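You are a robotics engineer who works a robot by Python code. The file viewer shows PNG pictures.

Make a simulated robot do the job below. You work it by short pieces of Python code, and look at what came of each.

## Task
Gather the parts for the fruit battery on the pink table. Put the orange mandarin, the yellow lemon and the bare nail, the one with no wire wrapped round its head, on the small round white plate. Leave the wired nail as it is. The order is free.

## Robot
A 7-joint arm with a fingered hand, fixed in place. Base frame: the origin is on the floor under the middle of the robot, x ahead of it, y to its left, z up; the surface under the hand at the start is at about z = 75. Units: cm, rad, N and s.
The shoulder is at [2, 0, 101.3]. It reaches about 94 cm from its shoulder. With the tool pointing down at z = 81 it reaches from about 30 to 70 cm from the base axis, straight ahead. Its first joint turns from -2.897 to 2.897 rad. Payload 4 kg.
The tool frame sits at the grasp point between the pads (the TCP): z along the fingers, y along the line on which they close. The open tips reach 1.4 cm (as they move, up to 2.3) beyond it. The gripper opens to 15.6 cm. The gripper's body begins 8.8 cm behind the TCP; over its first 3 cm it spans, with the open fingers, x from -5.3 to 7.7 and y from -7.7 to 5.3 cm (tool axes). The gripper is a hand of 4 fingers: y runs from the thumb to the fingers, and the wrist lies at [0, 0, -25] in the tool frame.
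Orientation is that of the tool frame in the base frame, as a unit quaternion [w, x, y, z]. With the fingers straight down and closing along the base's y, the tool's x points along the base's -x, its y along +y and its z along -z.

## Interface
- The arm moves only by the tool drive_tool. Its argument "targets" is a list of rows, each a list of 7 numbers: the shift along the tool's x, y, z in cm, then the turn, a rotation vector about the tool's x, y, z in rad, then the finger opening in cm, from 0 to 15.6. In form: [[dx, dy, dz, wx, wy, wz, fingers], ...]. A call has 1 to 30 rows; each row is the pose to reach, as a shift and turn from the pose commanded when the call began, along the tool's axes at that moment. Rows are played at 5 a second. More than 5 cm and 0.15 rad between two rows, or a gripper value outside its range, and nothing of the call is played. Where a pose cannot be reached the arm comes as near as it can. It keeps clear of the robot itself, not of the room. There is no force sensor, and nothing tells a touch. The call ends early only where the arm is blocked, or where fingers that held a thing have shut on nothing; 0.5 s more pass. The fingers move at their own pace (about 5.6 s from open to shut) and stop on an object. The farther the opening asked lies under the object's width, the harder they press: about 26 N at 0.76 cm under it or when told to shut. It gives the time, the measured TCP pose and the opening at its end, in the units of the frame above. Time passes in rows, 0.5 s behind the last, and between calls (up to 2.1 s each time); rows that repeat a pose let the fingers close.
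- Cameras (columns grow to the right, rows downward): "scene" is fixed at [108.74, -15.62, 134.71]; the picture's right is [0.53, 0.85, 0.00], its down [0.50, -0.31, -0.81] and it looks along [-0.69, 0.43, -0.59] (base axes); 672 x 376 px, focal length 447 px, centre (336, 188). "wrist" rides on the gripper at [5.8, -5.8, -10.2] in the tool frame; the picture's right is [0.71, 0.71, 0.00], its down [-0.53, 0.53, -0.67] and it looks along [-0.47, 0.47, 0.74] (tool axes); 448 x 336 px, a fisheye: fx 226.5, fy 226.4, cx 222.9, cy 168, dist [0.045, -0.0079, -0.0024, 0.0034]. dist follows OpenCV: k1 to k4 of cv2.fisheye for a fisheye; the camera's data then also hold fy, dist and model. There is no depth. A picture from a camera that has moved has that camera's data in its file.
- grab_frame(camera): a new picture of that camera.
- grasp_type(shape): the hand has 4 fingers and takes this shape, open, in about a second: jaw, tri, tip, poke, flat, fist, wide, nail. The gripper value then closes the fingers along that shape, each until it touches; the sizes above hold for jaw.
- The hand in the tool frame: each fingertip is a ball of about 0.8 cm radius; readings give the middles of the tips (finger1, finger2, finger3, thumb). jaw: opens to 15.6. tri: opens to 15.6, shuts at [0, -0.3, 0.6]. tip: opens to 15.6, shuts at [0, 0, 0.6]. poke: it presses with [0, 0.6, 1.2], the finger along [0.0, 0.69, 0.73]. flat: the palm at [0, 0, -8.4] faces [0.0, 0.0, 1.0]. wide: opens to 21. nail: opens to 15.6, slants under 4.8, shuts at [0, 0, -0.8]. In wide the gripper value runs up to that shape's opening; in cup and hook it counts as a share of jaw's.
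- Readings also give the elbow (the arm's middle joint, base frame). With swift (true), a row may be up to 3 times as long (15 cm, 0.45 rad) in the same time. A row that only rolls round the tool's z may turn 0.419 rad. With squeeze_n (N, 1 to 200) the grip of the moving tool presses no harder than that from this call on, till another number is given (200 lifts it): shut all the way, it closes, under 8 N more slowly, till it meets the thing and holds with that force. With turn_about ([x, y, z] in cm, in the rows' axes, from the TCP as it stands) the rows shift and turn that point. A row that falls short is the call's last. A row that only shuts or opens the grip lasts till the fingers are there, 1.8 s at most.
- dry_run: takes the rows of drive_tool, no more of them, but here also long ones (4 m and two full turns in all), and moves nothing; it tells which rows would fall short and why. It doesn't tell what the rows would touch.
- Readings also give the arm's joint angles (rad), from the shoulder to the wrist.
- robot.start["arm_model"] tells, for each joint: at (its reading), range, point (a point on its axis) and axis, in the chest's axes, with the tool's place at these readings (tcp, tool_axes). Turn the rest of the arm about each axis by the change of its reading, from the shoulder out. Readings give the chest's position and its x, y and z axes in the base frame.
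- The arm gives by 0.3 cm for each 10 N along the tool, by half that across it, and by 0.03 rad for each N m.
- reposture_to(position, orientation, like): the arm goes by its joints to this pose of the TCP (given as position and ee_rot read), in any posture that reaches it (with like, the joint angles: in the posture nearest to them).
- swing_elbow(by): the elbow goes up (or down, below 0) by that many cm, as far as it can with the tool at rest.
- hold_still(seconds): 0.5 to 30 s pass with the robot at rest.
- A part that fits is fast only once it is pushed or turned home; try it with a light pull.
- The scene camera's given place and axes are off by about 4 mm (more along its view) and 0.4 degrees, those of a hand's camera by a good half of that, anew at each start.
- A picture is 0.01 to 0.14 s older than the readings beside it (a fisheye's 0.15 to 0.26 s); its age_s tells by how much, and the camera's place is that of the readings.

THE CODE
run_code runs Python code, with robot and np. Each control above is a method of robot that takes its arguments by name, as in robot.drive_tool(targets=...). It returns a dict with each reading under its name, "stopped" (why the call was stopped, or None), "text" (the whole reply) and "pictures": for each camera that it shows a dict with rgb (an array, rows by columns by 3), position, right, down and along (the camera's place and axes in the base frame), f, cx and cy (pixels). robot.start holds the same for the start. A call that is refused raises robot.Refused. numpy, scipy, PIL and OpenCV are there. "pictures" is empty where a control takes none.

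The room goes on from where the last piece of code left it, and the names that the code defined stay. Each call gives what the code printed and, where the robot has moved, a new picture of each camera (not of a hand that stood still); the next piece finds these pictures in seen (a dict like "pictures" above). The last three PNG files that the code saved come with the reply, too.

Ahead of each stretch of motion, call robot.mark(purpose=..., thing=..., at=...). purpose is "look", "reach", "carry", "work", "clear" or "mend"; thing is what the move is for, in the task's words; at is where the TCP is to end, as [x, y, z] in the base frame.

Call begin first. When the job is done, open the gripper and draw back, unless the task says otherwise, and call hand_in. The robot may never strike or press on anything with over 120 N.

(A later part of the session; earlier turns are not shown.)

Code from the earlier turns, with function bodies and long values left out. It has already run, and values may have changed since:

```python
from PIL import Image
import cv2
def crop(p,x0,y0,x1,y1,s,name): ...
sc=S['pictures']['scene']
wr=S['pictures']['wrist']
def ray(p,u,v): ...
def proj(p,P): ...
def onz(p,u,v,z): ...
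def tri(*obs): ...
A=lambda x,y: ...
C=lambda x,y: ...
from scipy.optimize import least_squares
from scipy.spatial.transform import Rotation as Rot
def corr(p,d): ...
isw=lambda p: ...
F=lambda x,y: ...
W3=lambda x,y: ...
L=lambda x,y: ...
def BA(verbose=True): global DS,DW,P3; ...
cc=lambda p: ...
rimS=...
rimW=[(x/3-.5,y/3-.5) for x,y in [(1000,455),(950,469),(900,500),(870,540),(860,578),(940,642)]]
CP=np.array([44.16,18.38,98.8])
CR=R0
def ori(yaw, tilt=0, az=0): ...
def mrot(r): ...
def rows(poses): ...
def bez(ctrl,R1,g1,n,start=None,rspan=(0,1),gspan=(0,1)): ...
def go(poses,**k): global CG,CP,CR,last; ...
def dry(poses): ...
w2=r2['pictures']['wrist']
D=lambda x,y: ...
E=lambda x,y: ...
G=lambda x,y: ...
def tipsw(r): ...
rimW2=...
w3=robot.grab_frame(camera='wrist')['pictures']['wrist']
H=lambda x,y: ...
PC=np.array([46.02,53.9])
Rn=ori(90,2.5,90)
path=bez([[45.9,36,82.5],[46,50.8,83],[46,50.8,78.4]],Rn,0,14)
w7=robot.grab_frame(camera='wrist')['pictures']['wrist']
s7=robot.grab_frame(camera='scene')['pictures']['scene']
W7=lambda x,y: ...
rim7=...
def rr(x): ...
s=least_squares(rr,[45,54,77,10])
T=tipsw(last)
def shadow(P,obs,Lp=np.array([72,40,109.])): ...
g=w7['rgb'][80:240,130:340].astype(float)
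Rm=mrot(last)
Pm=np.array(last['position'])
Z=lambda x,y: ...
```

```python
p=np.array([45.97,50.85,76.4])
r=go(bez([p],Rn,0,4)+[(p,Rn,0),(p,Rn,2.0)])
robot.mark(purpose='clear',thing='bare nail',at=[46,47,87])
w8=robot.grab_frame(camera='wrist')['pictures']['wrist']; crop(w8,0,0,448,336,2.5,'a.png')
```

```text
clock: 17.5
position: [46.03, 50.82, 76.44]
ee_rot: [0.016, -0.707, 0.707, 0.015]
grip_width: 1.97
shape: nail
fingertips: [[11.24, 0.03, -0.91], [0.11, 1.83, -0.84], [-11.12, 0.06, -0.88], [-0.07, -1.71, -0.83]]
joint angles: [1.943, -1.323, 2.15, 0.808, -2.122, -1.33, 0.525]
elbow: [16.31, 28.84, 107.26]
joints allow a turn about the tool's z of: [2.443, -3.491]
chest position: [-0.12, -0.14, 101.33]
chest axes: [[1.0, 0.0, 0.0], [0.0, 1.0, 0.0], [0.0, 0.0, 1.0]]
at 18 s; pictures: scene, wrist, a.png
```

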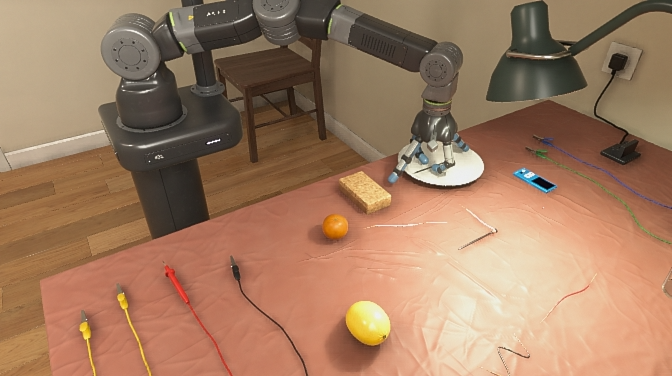

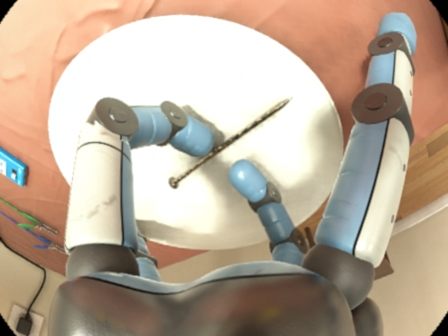

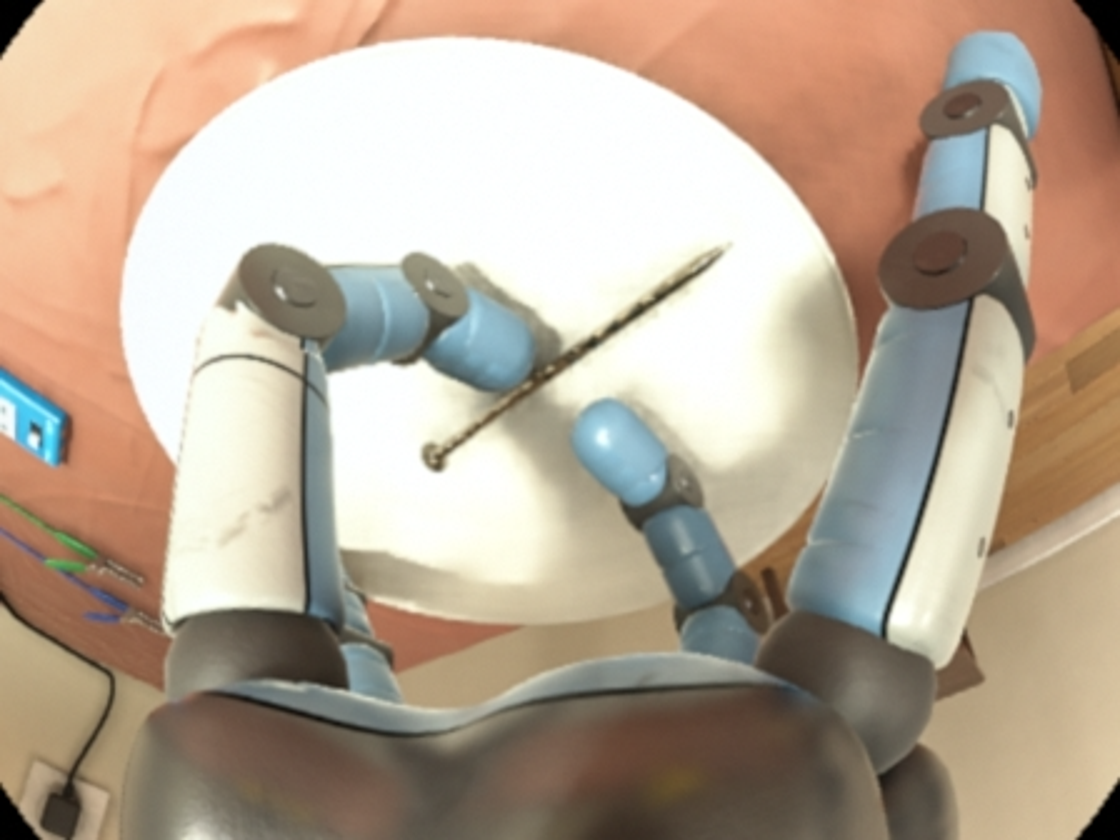

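```python
r=go(bez([[46,50.8,82],[46.5,47,86]],ori(88),4,7))
r=robot.grasp_type(shape='jaw'); CG=15.6; print(r['text'])
def contour(p,box,fn):
    x0,y0,x1,y1=box; k=4
    im=cv2.resize(p['rgb'][y0:y1,x0:x1].astype(np.float32),None,fx=k,fy=k,interpolation=cv2.INTER_CUBIC)
    m=fn(im[...,0],im[...,1],im[...,2]).astype(np.uint8)
    c=max(cv2.findContours(m,cv2.RETR_EXTERNAL,cv2.CHAIN_APPROX_NONE)[0],key=cv2.contourArea)
    return (cv2.convexHull(c)[:,0]+.5)/k-.5+[x0,y0]
lemS=[(320+x/8-.5,280+y/8-.5) for x,y in [(360,166),(290,180),(230,235),(206,315),(225,390),(280,460),(350,510),(420,525),(490,503),(545,445),(566,370),(548,290),(500,225),(435,180)]]
def ellres(x,obs):
    c=x[:3]; M=np.diag(1/np.array([x[3],x[4],x[4]]))@Rot.from_euler('z',-x[5]).as_matrix(); r=[]
    for p,l in obs:
        q=cc(p)
        for u,v in l:
            o,d=ray(q,u,v); o=M@(o-c); d=M@d; d/=np.linalg.norm(d); r.append((np.linalg.norm(np.cross(o,d))-1)*x[4])
    return r
s=least_squares(lambda x:ellres(x,[(sc,lemS)])+[x[2]-x[4]-74.65],[74.5,12,77.5,3.7,2.85,0]); print(s.x.round(2),np.degrees(s.x[5]),s.fun.round(2))
print(onz(cc(sc),320+516/8-.5,280+455/8-.5,s.x[2]))
```

```text
clock: 19.4
position: [46.46, 47.04, 85.9]
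ee_rot: [0.002, -0.695, 0.719, -0.001]
grip_width: 3.83
shape: nail
fingertips: [[11.55, 0.0, -1.12], [-0.05, 2.83, -0.68], [-11.49, 0.0, -1.2], [0.05, -2.81, -0.69]]
joint angles: [1.909, -1.169, 2.07, 0.897, -2.194, -1.468, 0.504]
elbow: [15.22, 27.93, 112.39]
joints allow a turn about the tool's z of: [2.443, -3.665]
chest position: [-0.12, -0.14, 101.33]
chest axes: [[1.0, 0.0, 0.0], [0.0, 1.0, 0.0], [0.0, 0.0, 1.0]]
clock: 20.3
position: [46.47, 47.03, 85.9]
ee_rot: [0.002, -0.695, 0.719, -0.002]
grip_width: 15.11
shape: jaw
fingertips: [[8.65, 0.0, 0.61], [0.04, 8.41, 0.62], [-8.68, -0.06, 0.64], [0.01, -8.41, 0.66]]
joint angles: [1.911, -1.169, 2.07, 0.894, -2.194, -1.47, 0.506]
elbow: [15.22, 27.93, 112.39]
chest position: [-0.12, -0.14, 101.33]
chest axes: [[1.0, 0.0, 0.0], [0.0, 1.0, 0.0], [0.0, 0.0, 1.0]]
[74.68 12.11 77.68  3.6   3.03  0.21] 12.26076139649068 [-0.03 -0.01 -0.01  0.05  0.   -0.08  0.02  0.06 -0.01 -0.05  0.    0.02
 -0.    0.02  0.  ]
[78.03413993 12.63608848 77.68440472]
at 20 s; pictures: scene, wrist
```

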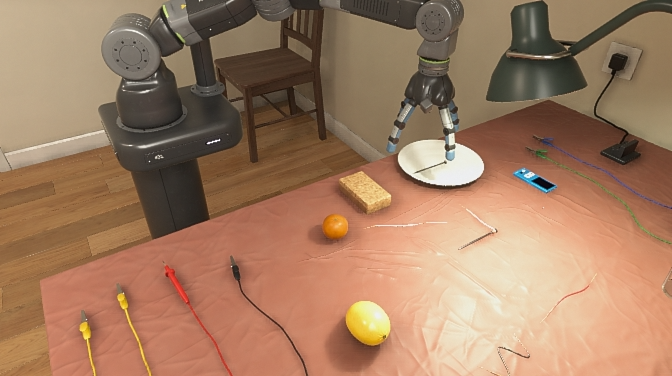

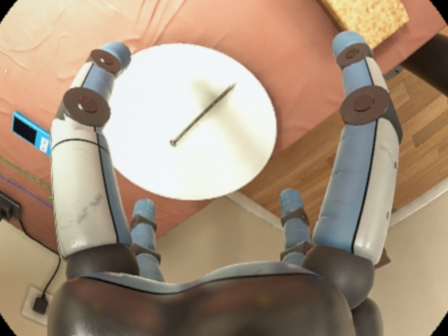

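```python
LEM=np.array([74.68,12.11,77.68]); RL=ori(55,14,9.5); ax=RL.apply([0,0,1])
hov=LEM-7.5*ax
path=bez([[48,34,89],[62,13,91],hov],RL,9.5,17)
dry(path+[(LEM,RL,9.5)])
robot.mark(purpose='reach',thing='yellow lemon',at=list(LEM))
r=go(path,squeeze_n=12)
w9=robot.grab_frame(camera='wrist')['pictures']['wrist']; s9=robot.grab_frame(camera='scene')['pictures']['scene']
crop(w9,140,10,310,170,6,'a.png'); print(proj(cc(w9),LEM))
```

```text
every row is in reach
fingertips at the last pose, as now bent (base frame): [[70.1, 5.0, 75.7], [68.2, 17.0, 75.7], [79.7, 19.2, 78.6], [81.7, 7.2, 78.5]]
clock: 24.4
position: [72.71, 11.7, 84.87]
ee_rot: [0.116, -0.459, 0.88, -0.037]
grip_width: 8.99
shape: jaw
fingertips: [[5.15, 0.05, 0.65], [0.0, 5.28, 0.6], [-5.19, 0.05, 0.64], [-0.07, -5.36, 0.58]]
joint angles: [2.583, -1.244, 2.012, 0.827, -2.023, -1.26, 0.419]
elbow: [30.15, 13.68, 110.07]
joints allow a turn about the tool's z of: [2.618, -3.491]
chest position: [-0.12, -0.14, 101.33]
chest axes: [[1.0, 0.0, 0.0], [0.0, 1.0, 0.0], [0.0, 0.0, 1.0]]
[218.68458505  98.3680783 ]
at 24 s; pictures: scene, wrist, a.png
```

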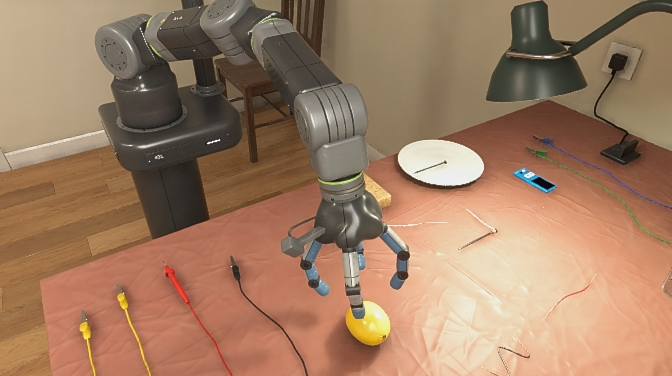

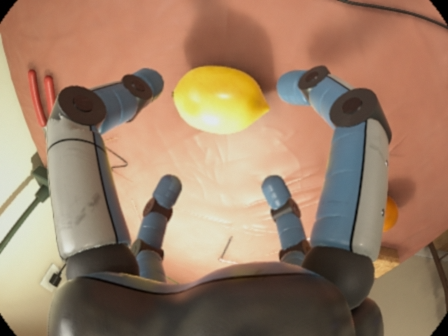

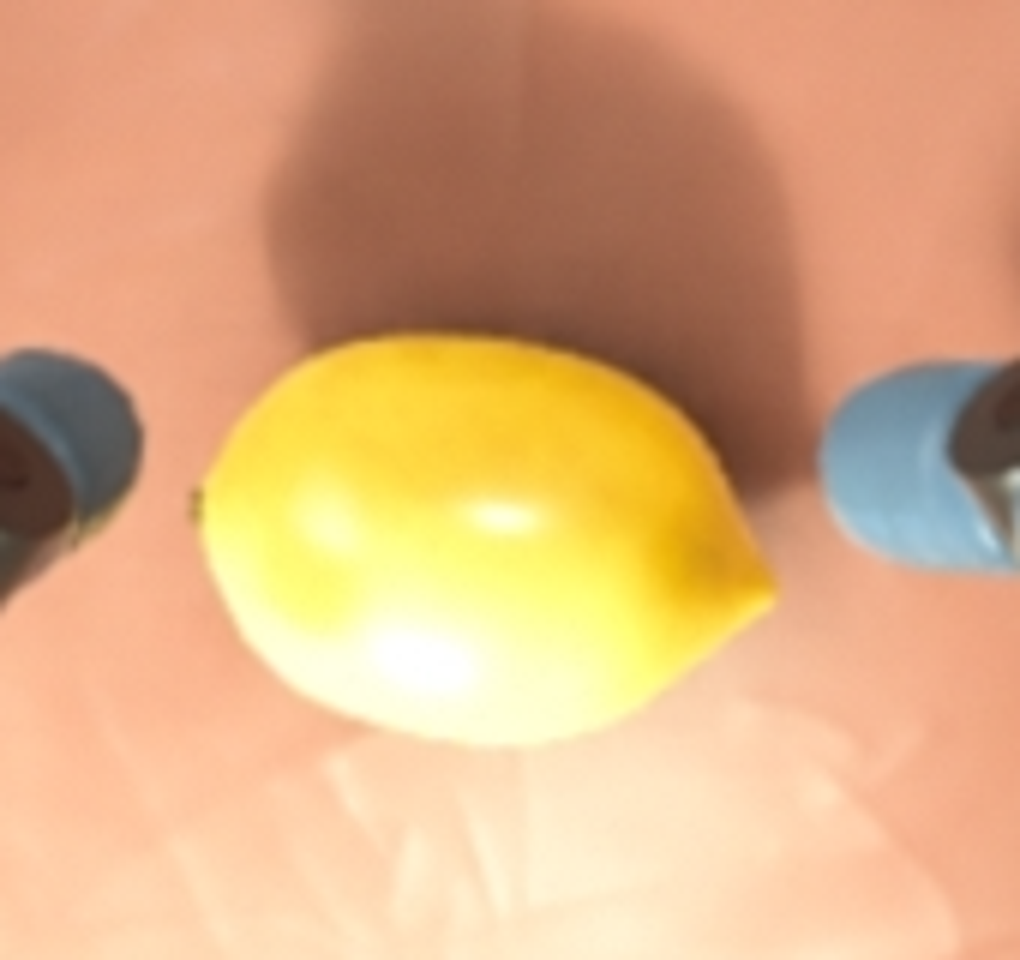

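```python
lemW=[(140+x/6-.5,10+y/6-.5) for x,y in [(203,500),(245,415),(330,352),(430,332),(560,350),(650,390),(715,460),(660,693),(590,735),(500,747),(390,730),(290,685),(225,605)]]
s=least_squares(lambda x:ellres(x,[(sc,lemS),(w9,lemW)]),[74.5,12,77.5,3.7,2.85,0]); print(s.x.round(2),np.degrees(s.x[5]),s.fun.round(2))
print(tri((cc(sc),320+516/8-.5,280+455/8-.5),(cc(w9),140+195/6-.5,10+507/6-.5)), onz(cc(w9),140+778/6-.5,10+595/6-.5,s.x[2]))
dry([(CP,CR,CG)])
```

```text
[74.76 12.08 77.87  3.72  2.98  0.14] 8.169956575913709 [-0.1  -0.1  -0.06  0.08  0.1   0.02  0.07  0.05 -0.07 -0.11 -0.02  0.03
  0.01 -0.01  0.09  0.03 -0.02 -0.11 -0.13 -0.    0.07  0.04  0.09  0.02
 -0.03  0.05  0.03]
(array([78.55, 12.21, 78.68]), [0.05, 0.05]) [70.35256811 11.64998325 77.86768121]
every row is in reach
fingertips at the last pose, as now bent (base frame): [[70.2, 7.6, 83.5], [68.9, 14.8, 83.5], [75.9, 16.1, 85.3], [77.4, 8.7, 85.4]]
at 24 s; pictures: scene, wrist
```

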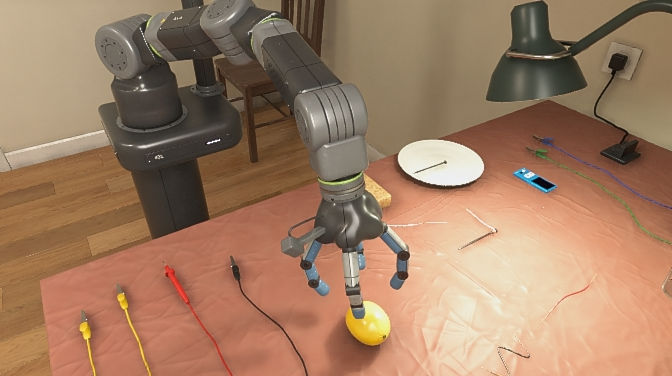

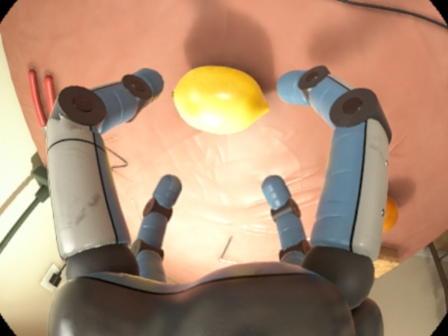

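```python
RL=ori(51,14,9.5); pL=np.array([74.8,12.12,77.95])
r=go(bez([pL],RL,8.6,7)+[(pL,RL,0)]*2,squeeze_n=12)
```

```text
clock: 28.0
position: [74.78, 12.09, 78.09]
ee_rot: [0.118, -0.427, 0.896, -0.035]
grip_width: 5.93
shape: jaw
fingertips: [[3.61, -0.09, 0.62], [0.02, 3.77, 0.63], [-3.64, -0.02, 0.63], [-0.02, -3.65, 0.57]]
joint angles: [2.667, -1.405, 2.014, 0.651, -1.958, -1.21, 0.555]
elbow: [32.15, 11.73, 105.26]
joints allow a turn about the tool's z of: [2.443, -3.665]
chest position: [-0.12, -0.14, 101.33]
chest axes: [[1.0, 0.0, 0.0], [0.0, 1.0, 0.0], [0.0, 0.0, 1.0]]
at 28 s; pictures: scene, wrist
```

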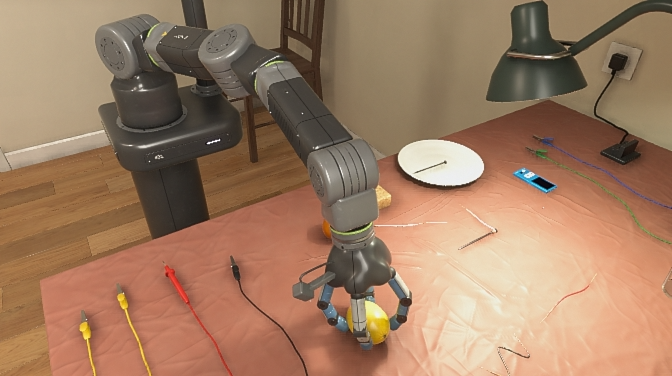

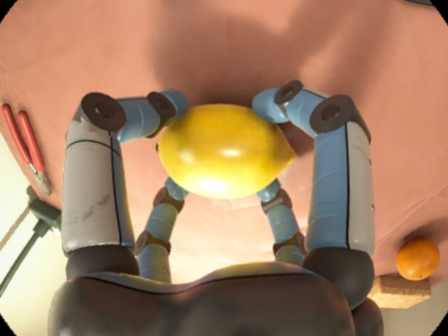

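```python
w10=seen['wrist']
RP=Rot.from_euler('z',68,degrees=True)*RL
path=bez([[72.5,12,91],[52,24,88],[47.5,50,89],[49.3,54.7,80.8]],RP,0,24,rspan=(.1,.9))
print(min(np.linalg.norm((p+R.apply([0,0,-25]))[:2]-[72.5,41]) for p,R,g in path)); print(np.round([p for p,_,_ in path[::2]],1))
d=robot.dry_run(targets=rows(path+[([49.4,54.9,78],RP,0)]))['text']; print(d)
if d.startswith('every'):
    robot.mark(purpose='carry',thing='yellow lemon',at=[49.4,54.8,78.2])
    r=go(path)
    w11=robot.grab_frame(camera='wrist')['pictures']['wrist']; s11=robot.grab_frame(camera='scene')['pictures']['scene']
    crop(w11,0,0,448,336,3,'a.png'); crop(s11,375,115,500,205,10,'c.png')
```

```text
24.7904971740908
[[74.6 12.1 78.9]
 [73.6 12.5 81.2]
 [71.5 13.6 83.7]
 [68.2 16.  85.9]
 [64.  20.  87.2]
 [59.4 25.5 87.9]
 [55.3 32.  87.8]
 [52.1 38.8 87.2]
 [50.1 44.9 86.1]
 [49.2 49.7 84.6]
 [49.  52.7 82.9]
 [49.2 54.3 81.4]]
every row is in reach
fingertips at the last pose, as now bent (base frame): [[51.3, 52.0, 76.8], [46.1, 53.2, 76.8], [47.6, 58.2, 78.1], [52.6, 56.7, 78.0]]
clock: 33.5
position: [49.28, 54.65, 80.79]
ee_rot: [-0.116, 0.856, -0.503, -0.038]
grip_width: 5.92
shape: jaw
fingertips: [[3.49, 0.0, 0.54], [0.02, 3.77, 0.63], [-3.64, -0.02, 0.63], [-0.02, -3.65, 0.57]]
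joint angles: [2.018, -1.272, 2.204, 0.737, -2.059, -1.244, -0.01]
elbow: [18.54, 27.22, 109.15]
joints allow a turn about the tool's z of: [2.967, -2.967]
chest position: [-0.12, -0.14, 101.33]
chest axes: [[1.0, 0.0, 0.0], [0.0, 1.0, 0.0], [0.0, 0.0, 1.0]]
at 33 s; pictures: scene, wrist, a.png, c.png
```

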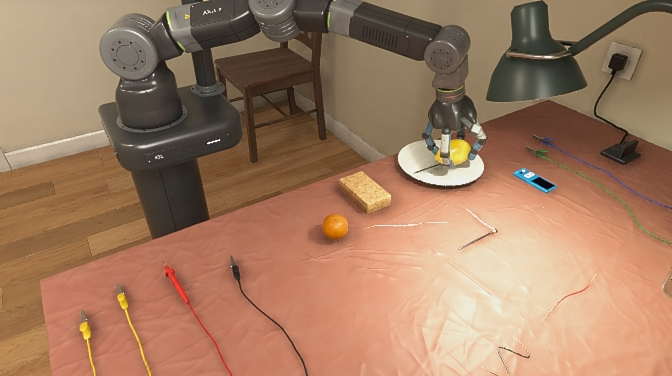

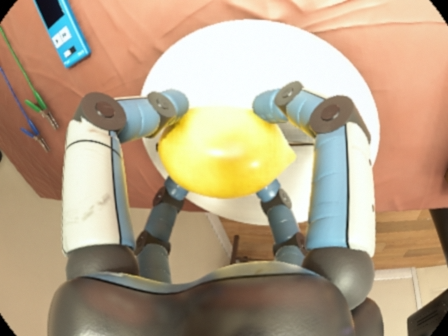

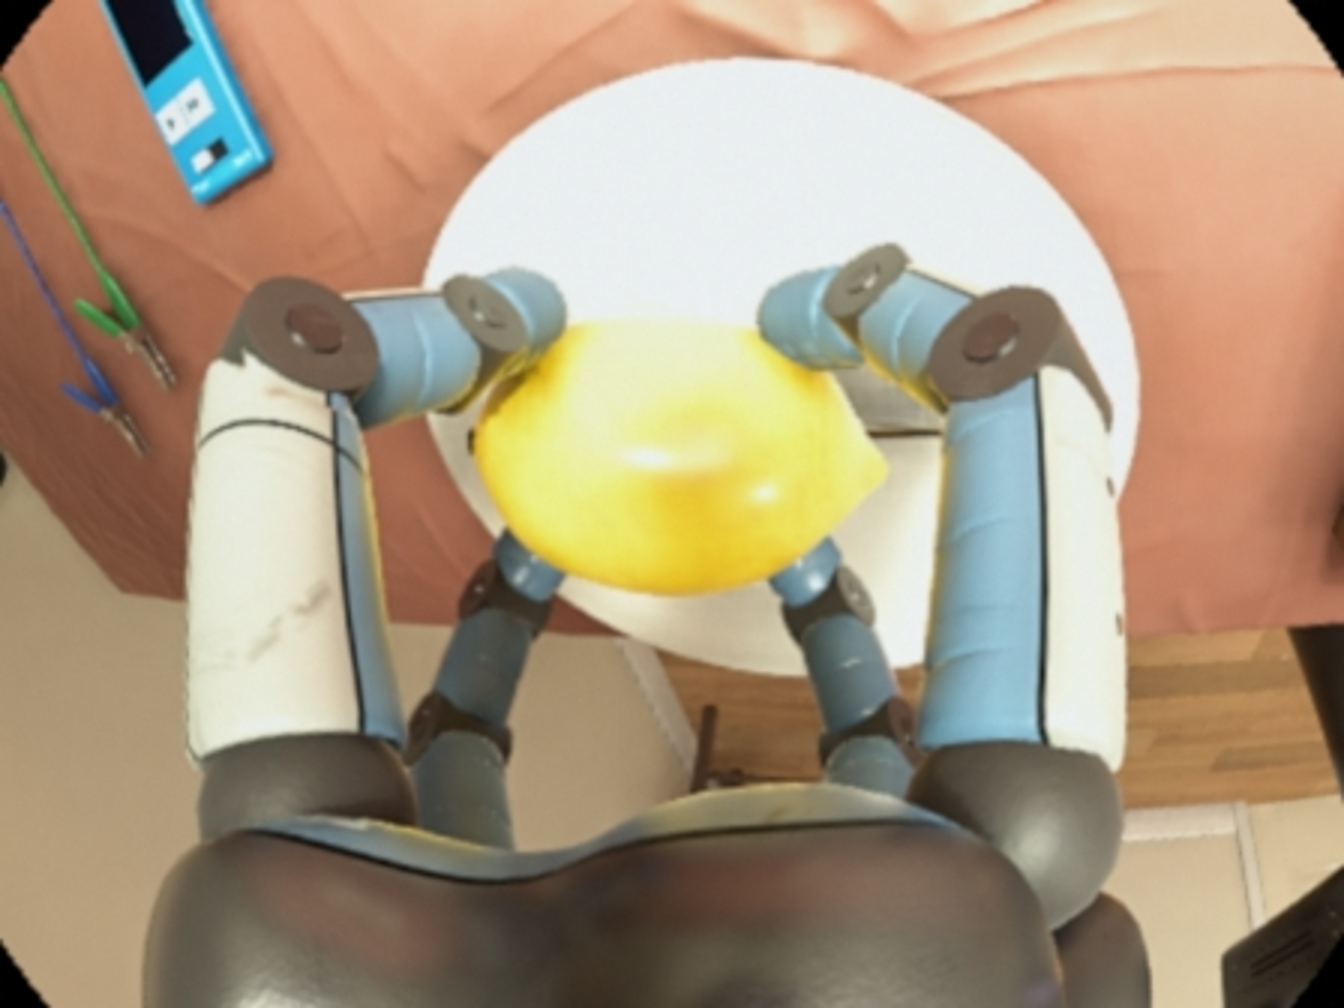

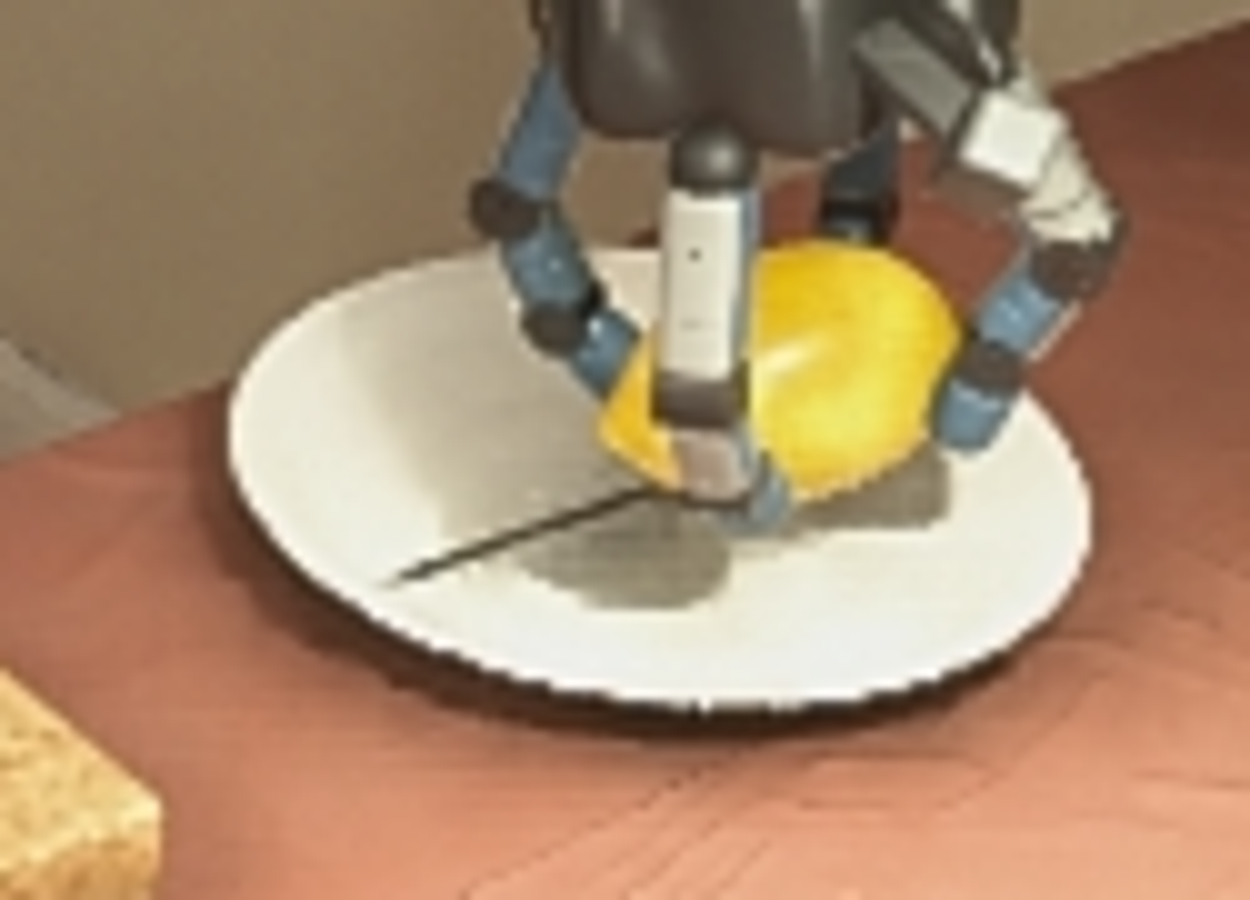

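```python
crop(s9,400,140,470,190,14,'c.png')
print([onz(cc(w8),433/2.5-.5,457/2.5-.5,z).round(2) for z in (75.2,75.4,75.6,75.8)])
g=s9['rgb'][158:166,441:450].astype(float).mean(2); print(g.round(0))
print(tri((cc(w8),433/2.5-.5,457/2.5-.5),(cc(s9),444.6,161.4)))
# head size in the pictures gives its range as well
print(np.linalg.norm(cc(w3)['position']-P3['head']))
crop(w8,158,168,188,198,20,'a.png'); crop(w3,156,170,186,200,20,'b.png')
```

```text
[array([45.55, 56.47, 75.2 ]), array([45.65, 56.27, 75.4 ]), array([45.75, 56.06, 75.6 ]), array([45.85, 55.85, 75.8 ])]
[[222. 222. 222. 224. 222. 226. 223. 222. 222.]
 [222. 222. 227. 227. 229. 228. 225. 223. 225.]
 [227. 230. 232. 185. 176. 229. 232. 228. 227.]
 [225. 233. 231. 102. 107. 177. 232. 228. 228.]
 [187. 153. 105.  61.  61. 105. 231. 230. 228.]
 [107.  98. 168. 171.  92. 156. 232. 231. 232.]
 [184. 224. 226. 221. 228. 230. 233. 228. 231.]
 [214. 217. 221. 219. 226. 229. 228. 230. 232.]]
(array([45.79, 55.94, 75.66]), [0.04, 0.04])
16.159606419157853
at 33 s; pictures: c.png, a.png, b.png
```

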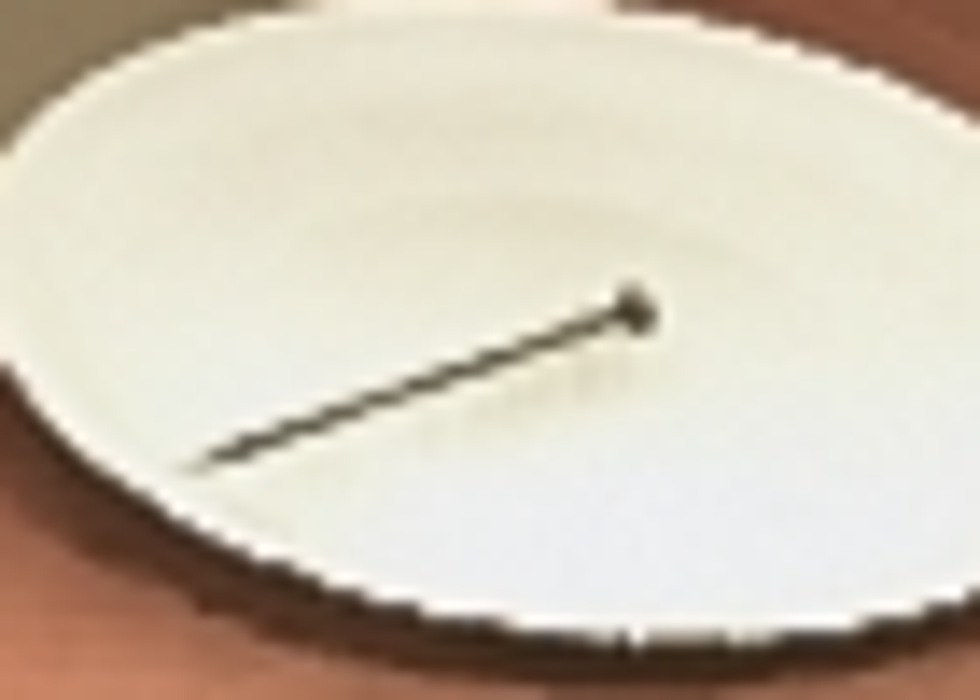

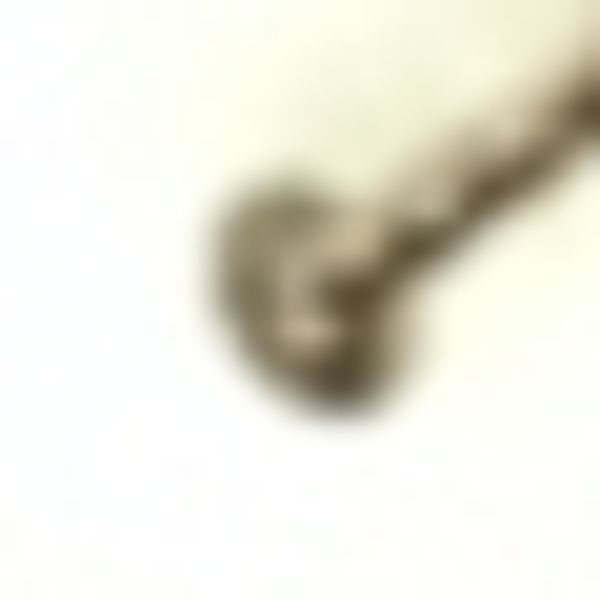

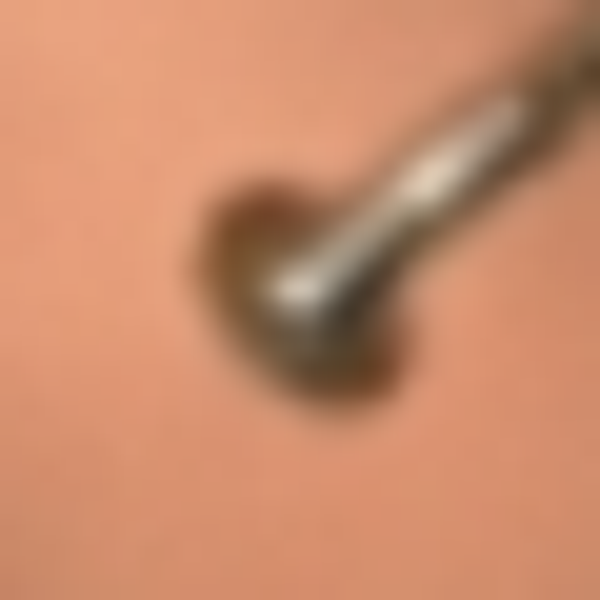

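```python
pP=np.array([49.25,54.7,78.33])
r=go(bez([pP],RP,0,5)+[(pP,RP,0),(pP,RP,8.2)])
```

```text
clock: 36.1
position: [49.21, 54.73, 78.54]
ee_rot: [-0.116, 0.856, -0.503, -0.038]
grip_width: 8.28
shape: jaw
fingertips: [[4.85, 0.03, 0.6], [0.04, 5.09, 0.65], [-4.97, -0.01, 0.59], [-0.11, -4.99, 0.57]]
joint angles: [2.028, -1.297, 2.251, 0.737, -2.082, -1.201, -0.012]
elbow: [18.77, 27.67, 108.0]
joints allow a turn about the tool's z of: [2.967, -2.967]
chest position: [-0.12, -0.14, 101.33]
chest axes: [[1.0, 0.0, 0.0], [0.0, 1.0, 0.0], [0.0, 0.0, 1.0]]
at 36 s; pictures: scene, wrist
```

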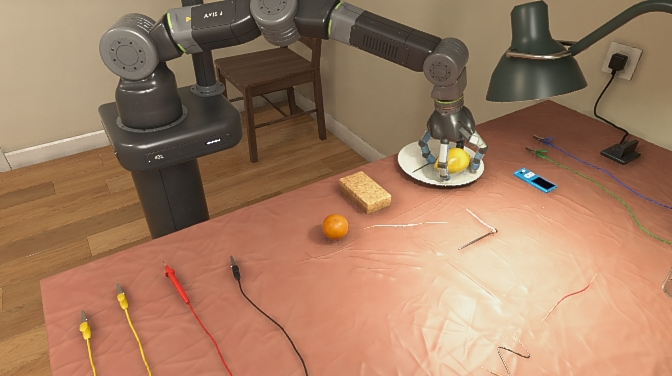

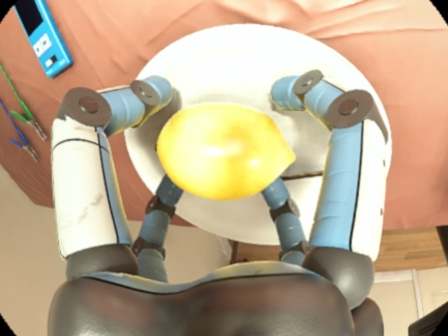

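```python
manS=[A(*a)[1:] for a in [(176,469),(130,488),(111,532),(130,578),(176,598),(222,579),(241,533),(222,487)]]
manW=[C(*a)[1:] for a in [(262,140),(200,162),(171,225),(195,282),(245,298),(310,272),(347,210),(322,160)]]
def sph(obs,x0): return least_squares(lambda x:ellres(np.r_[x,x[3],0],obs),x0)
s=sph([(sc,manS),(wr,manW)],[52.7,20,77,2.5]); print(s.x.round(2)); MAN=s.x[:3]
print(tri((cc(sc),*A(176,533)[1:]),(cc(wr),*C(259,217)[1:]),(cc(w10),417.5,257.5)))
ax=RP.apply([0,0,1]); RM=ori(52)
up=[(pP-ax*d,RP,8.2) for d in (.5,1.6,3.2,5.0)]
robot.mark(purpose='clear',thing='yellow lemon',at=list(up[-1][0]))
r=go(up)
robot.mark(purpose='reach',thing='orange mandarin',at=list(MAN))
path=bez([CP-ax*7,[51.5,24,91],[MAN[0],MAN[1],83.5]],RM,8.0,18,rspan=(.08,.95))
d=robot.dry_run(targets=rows(path))['text']; print(d)
r=go(path)
w12=robot.grab_frame(camera='wrist')['pictures']['wrist']; s12=robot.grab_frame(camera='scene')['pictures']['scene']
crop(w12,140,10,310,170,6,'a.png'); crop(s12,375,115,500,205,10,'c.png'); print((proj(cc(w12),MAN)+.5-[140,10])*6)
```

```text
[52.82 20.12 77.07  2.55]
(array([52.81, 20.2 , 77.04]), [0.08, 0.07, 0.15])
clock: 37.6
position: [48.88, 53.46, 83.33]
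ee_rot: [-0.116, 0.856, -0.503, -0.038]
grip_width: 8.21
shape: jaw
fingertips: [[4.85, 0.03, 0.6], [-0.04, 4.91, 0.7], [-4.97, -0.01, 0.59], [-0.11, -4.99, 0.57]]
joint angles: [1.984, -1.199, 2.203, 0.827, -2.082, -1.253, -0.045]
elbow: [17.23, 27.35, 111.0]
joints allow a turn about the tool's z of: [2.967, -2.967]
chest position: [-0.12, -0.14, 101.33]
chest axes: [[1.0, 0.0, 0.0], [0.0, 1.0, 0.0], [0.0, 0.0, 1.0]]
every row is in reach
fingertips at the last pose, as now bent (base frame): [[49.8, 16.2, 82.9], [49.0, 23.1, 82.8], [55.9, 24.0, 82.9], [56.7, 17.1, 82.9]]
clock: 41.7
position: [52.9, 19.89, 83.63]
ee_rot: [0.0, -0.44, 0.898, -0.001]
grip_width: 8.08
shape: jaw
fingertips: [[4.83, -0.03, 0.53], [0.07, 4.79, 0.59], [-4.76, 0.08, 0.56], [0.02, -4.76, 0.58]]
joint angles: [2.018, -1.035, 1.934, 1.52, -2.15, -1.286, 0.45]
elbow: [17.66, 24.19, 117.1]
joints allow a turn about the tool's z of: [2.618, -3.665]
chest position: [-0.12, -0.14, 101.33]
chest axes: [[1.0, 0.0, 0.0], [0.0, 1.0, 0.0], [0.0, 0.0, 1.0]]
[497.10870193 560.69038467]
at 42 s; pictures: scene, wrist, a.png, c.png
```

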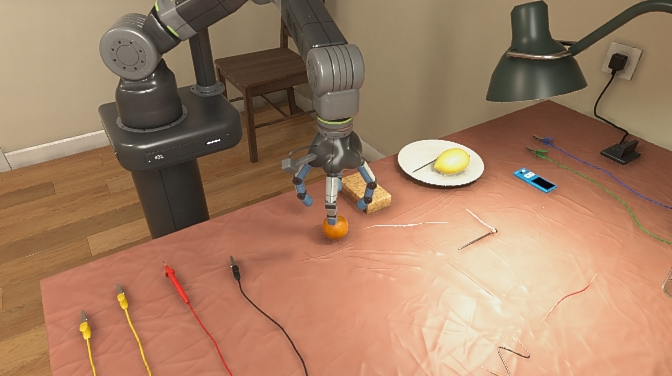

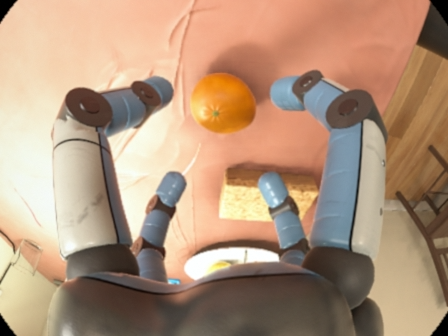

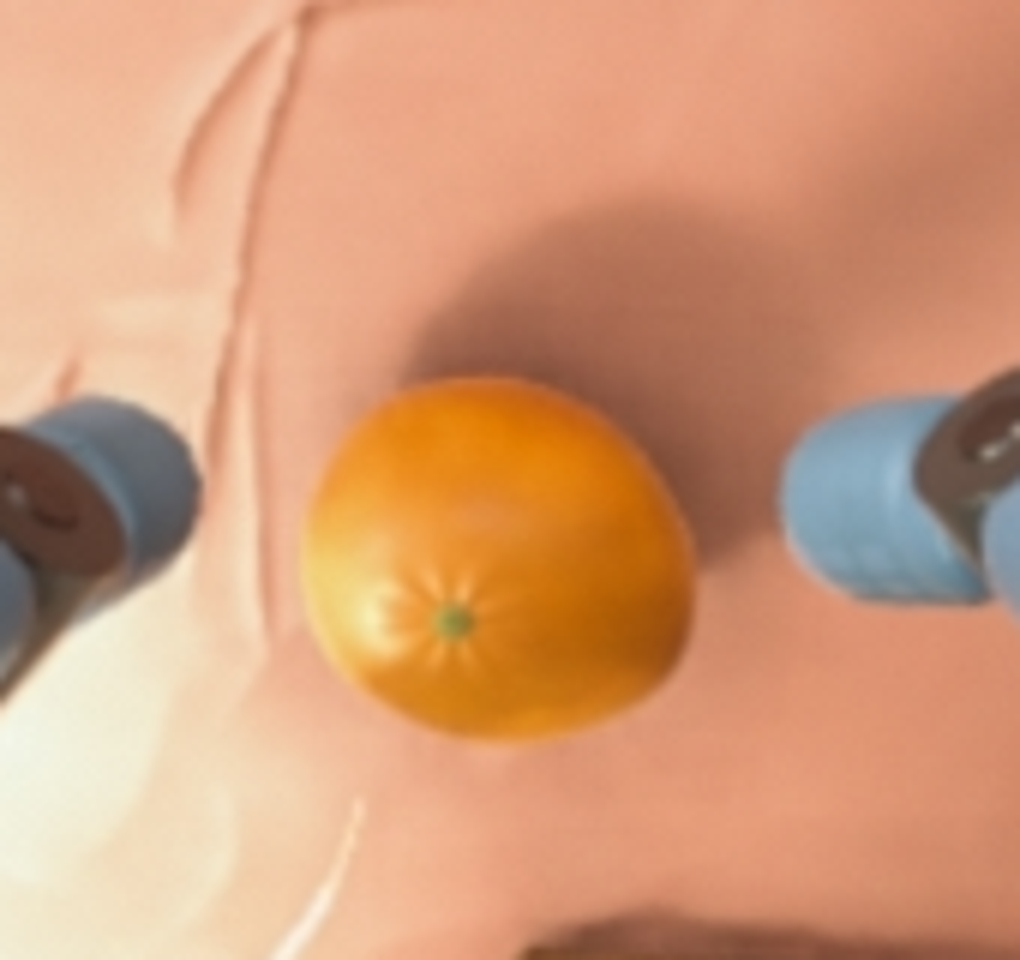

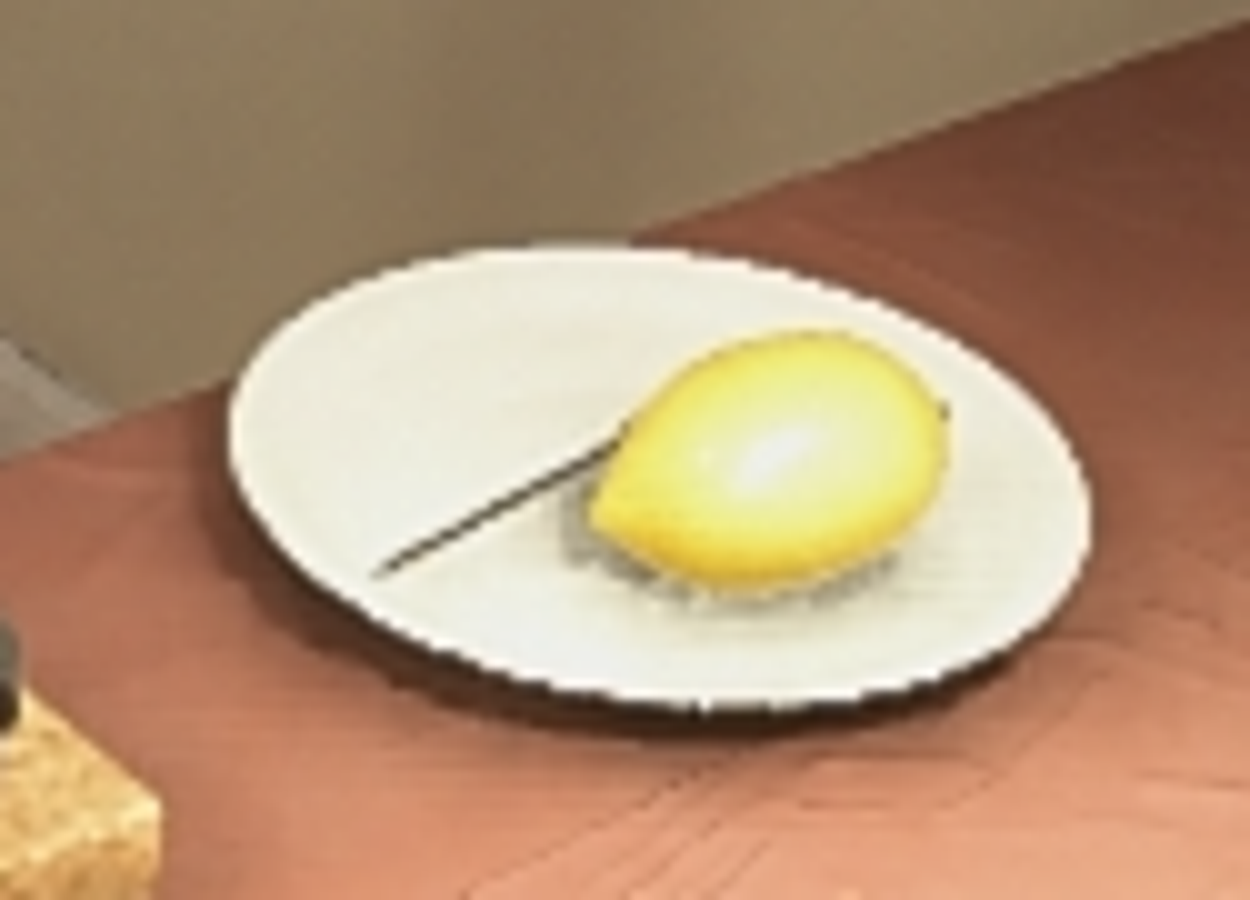

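```python
K=lambda x,y:(375+x/10-.5,115+y/10-.5)
a=onz(cc(s12),*K(372,578),76.25); b=onz(cc(s12),*K(612,446),75.72); print(a.round(2),b.round(2),np.linalg.norm(a-b))
print(onz(cc(s11),*K(385,583),76.25).round(2), onz(cc(s12),*K(783,462),78.2).round(2))
pM=np.array([52.78,20.2,77.25])
r=go(bez([pM],RM,7.4,7)+[(pM,RM,0)]*2,squeeze_n=10)
```

```text
[45.75 45.57 76.25] [43.95 54.73 75.72] 9.349967085993777
[46.07 45.68 76.25] [49.32 54.6  78.2 ]
clock: 45.7
position: [52.73, 20.14, 77.3]
ee_rot: [0.0, -0.44, 0.898, -0.001]
grip_width: 5.0
shape: jaw
fingertips: [[2.82, -0.01, 0.57], [0.0, 3.41, 0.5], [-2.94, 0.05, 0.51], [-0.1, -3.11, 0.47]]
joint angles: [2.037, -1.112, 2.014, 1.552, -2.079, -1.185, 0.419]
elbow: [18.27, 25.53, 114.37]
joints allow a turn about the tool's z of: [2.618, -3.665]
chest position: [-0.12, -0.14, 101.33]
chest axes: [[1.0, 0.0, 0.0], [0.0, 1.0, 0.0], [0.0, 0.0, 1.0]]
at 46 s; pictures: scene, wrist
```

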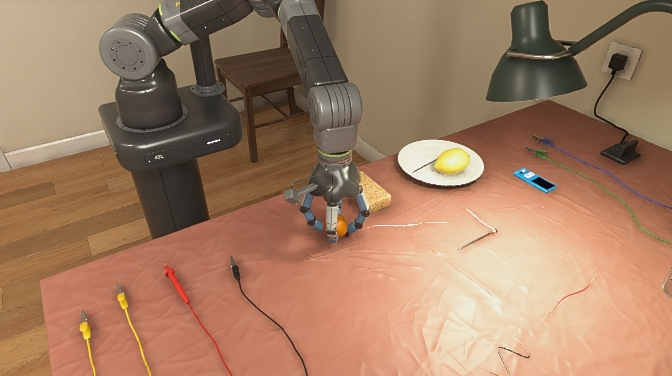

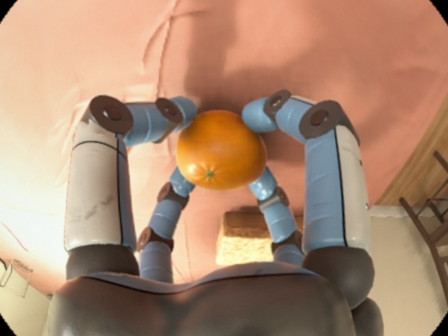

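```python
RM2=ori(50)
path=bez([[52.5,20.5,89],[46,36,86],[41.9,53,89],[41.85,53.3,80.3]],RM2,0,22)
print(np.round([p for p,_,_ in path[::2]],1))
d=robot.dry_run(targets=rows(path+[([41.85,53.3,77.8],RM2,0)]))['text']; print(d)
if d.startswith('every'):
    robot.mark(purpose='carry',thing='orange mandarin',at=[41.85,53.3,77.8])
    r=go(path)
    w13=robot.grab_frame(camera='wrist')['pictures']['wrist']; s13=robot.grab_frame(camera='scene')['pictures']['scene']
    crop(w13,0,0,448,336,3,'a.png'); crop(s13,375,115,500,205,10,'c.png')
```

```text
[[52.7 20.3 78.1]
 [52.5 20.9 80.5]
 [51.7 22.6 82.9]
 [50.4 26.  84.9]
 [48.7 30.7 86.1]
 [46.8 36.5 86.6]
 [44.9 42.3 86.5]
 [43.5 47.2 85.7]
 [42.5 50.7 84.4]
 [42.  52.6 82.7]
 [41.9 53.2 81. ]]
every row is in reach
fingertips at the last pose, as now bent (base frame): [[40.1, 51.1, 77.3], [39.2, 55.5, 77.3], [43.8, 55.6, 77.3], [44.2, 51.3, 77.3]]
clock: 50.6
position: [41.88, 53.15, 80.27]
ee_rot: [0.002, -0.424, 0.906, 0.002]
grip_width: 4.99
shape: jaw
fingertips: [[2.82, -0.01, 0.57], [0.0, 3.41, 0.5], [-2.94, 0.05, 0.51], [-0.1, -3.11, 0.47]]
joint angles: [1.84, -1.314, 2.023, 0.791, -2.07, -1.445, 1.297]
elbow: [13.77, 29.87, 108.04]
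joints allow a turn about the tool's z of: [1.745, -4.363]
chest position: [-0.12, -0.14, 101.33]
chest axes: [[1.0, 0.0, 0.0], [0.0, 1.0, 0.0], [0.0, 0.0, 1.0]]
at 51 s; pictures: scene, wrist, a.png, c.png
```

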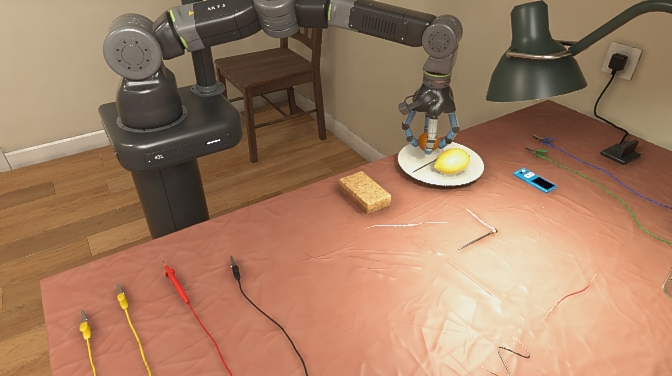

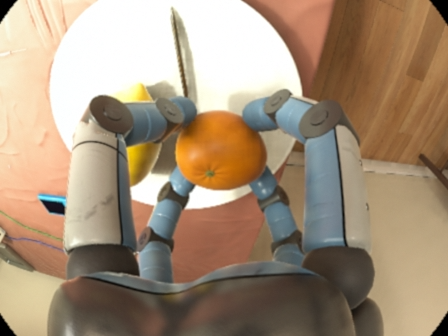

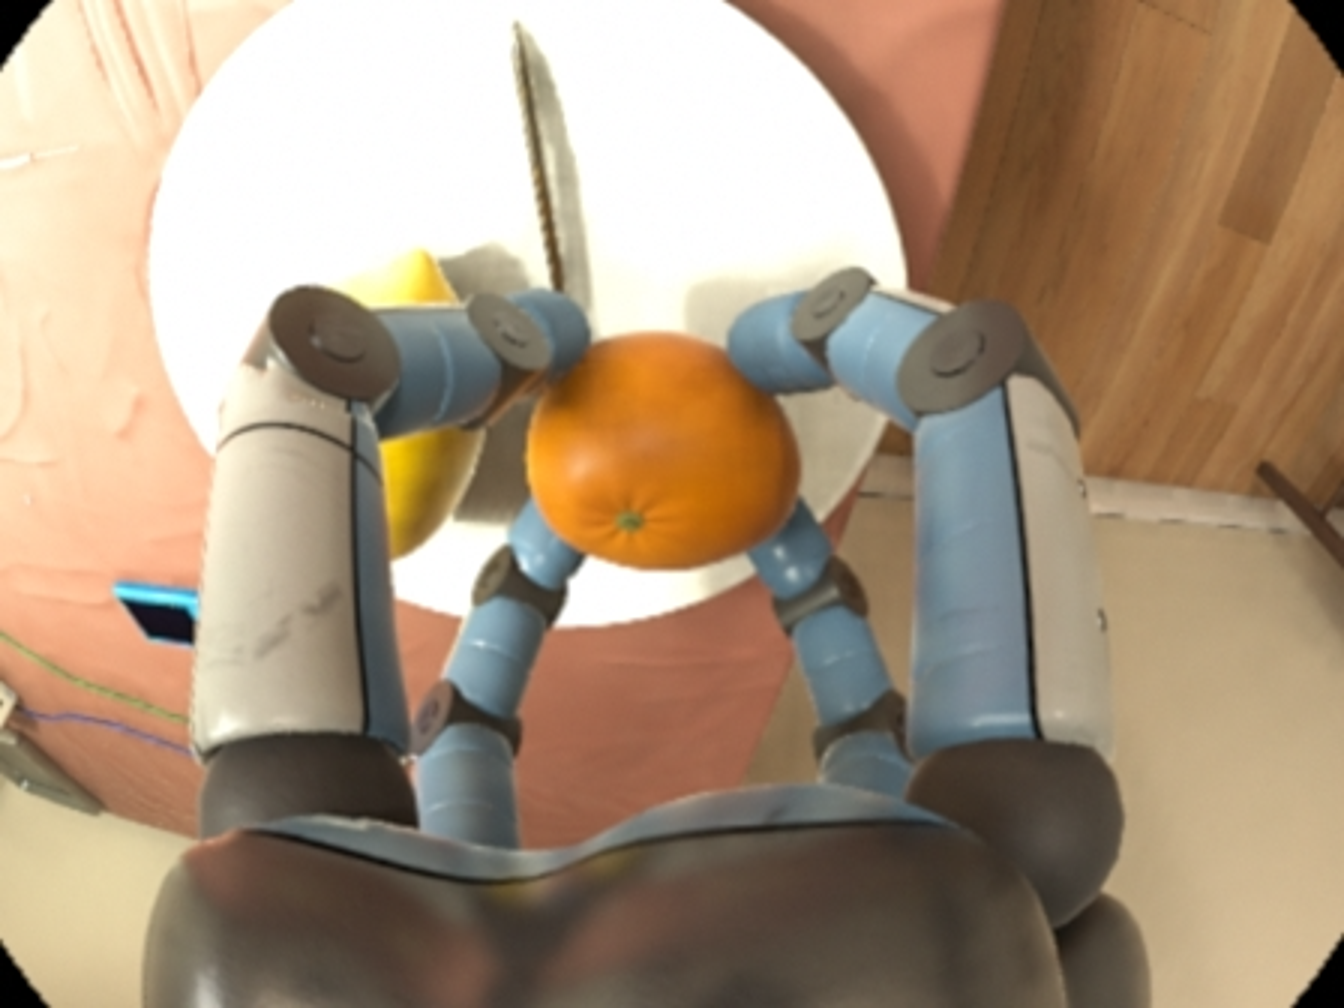

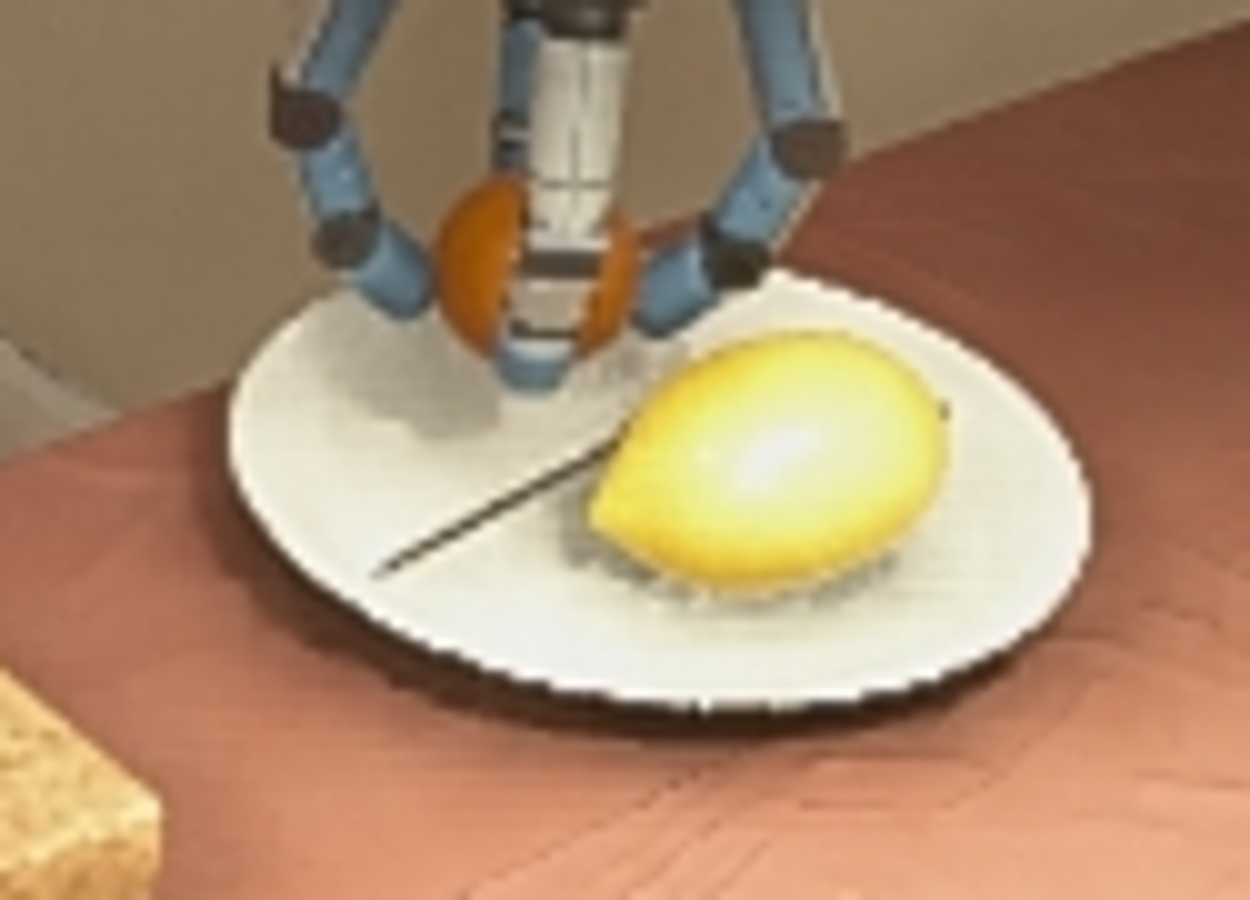

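```python
print(onz(cc(w13),516/3-.5,20/3-.5,76.25).round(2),onz(cc(w13),558/3-.5,290/3-.5,75.8).round(2))
pQ=np.array([41.85,53.35,77.85])
r=go(bez([pQ],RM2,0,5)+[(pQ,RM2,0),(pQ,RM2,6.8)])
w14=robot.grab_frame(camera='wrist')['pictures']['wrist']; crop(w14,0,0,448,336,3,'a.png')
```

```text
[45.36 45.79 76.25] [44.47 52.01 75.8 ]
clock: 53.5
position: [41.96, 53.32, 77.92]
ee_rot: [0.002, -0.424, 0.906, 0.002]
grip_width: 6.88
shape: jaw
fingertips: [[4.2, 0.08, 0.61], [0.0, 4.14, 0.66], [-4.29, 0.1, 0.59], [0.0, -4.2, 0.59]]
joint angles: [1.834, -1.347, 2.026, 0.803, -2.047, -1.412, 1.29]
elbow: [13.57, 30.19, 106.76]
joints allow a turn about the tool's z of: [1.745, -4.363]
chest position: [-0.12, -0.14, 101.33]
chest axes: [[1.0, 0.0, 0.0], [0.0, 1.0, 0.0], [0.0, 0.0, 1.0]]
at 54 s; pictures: scene, wrist, a.png
```

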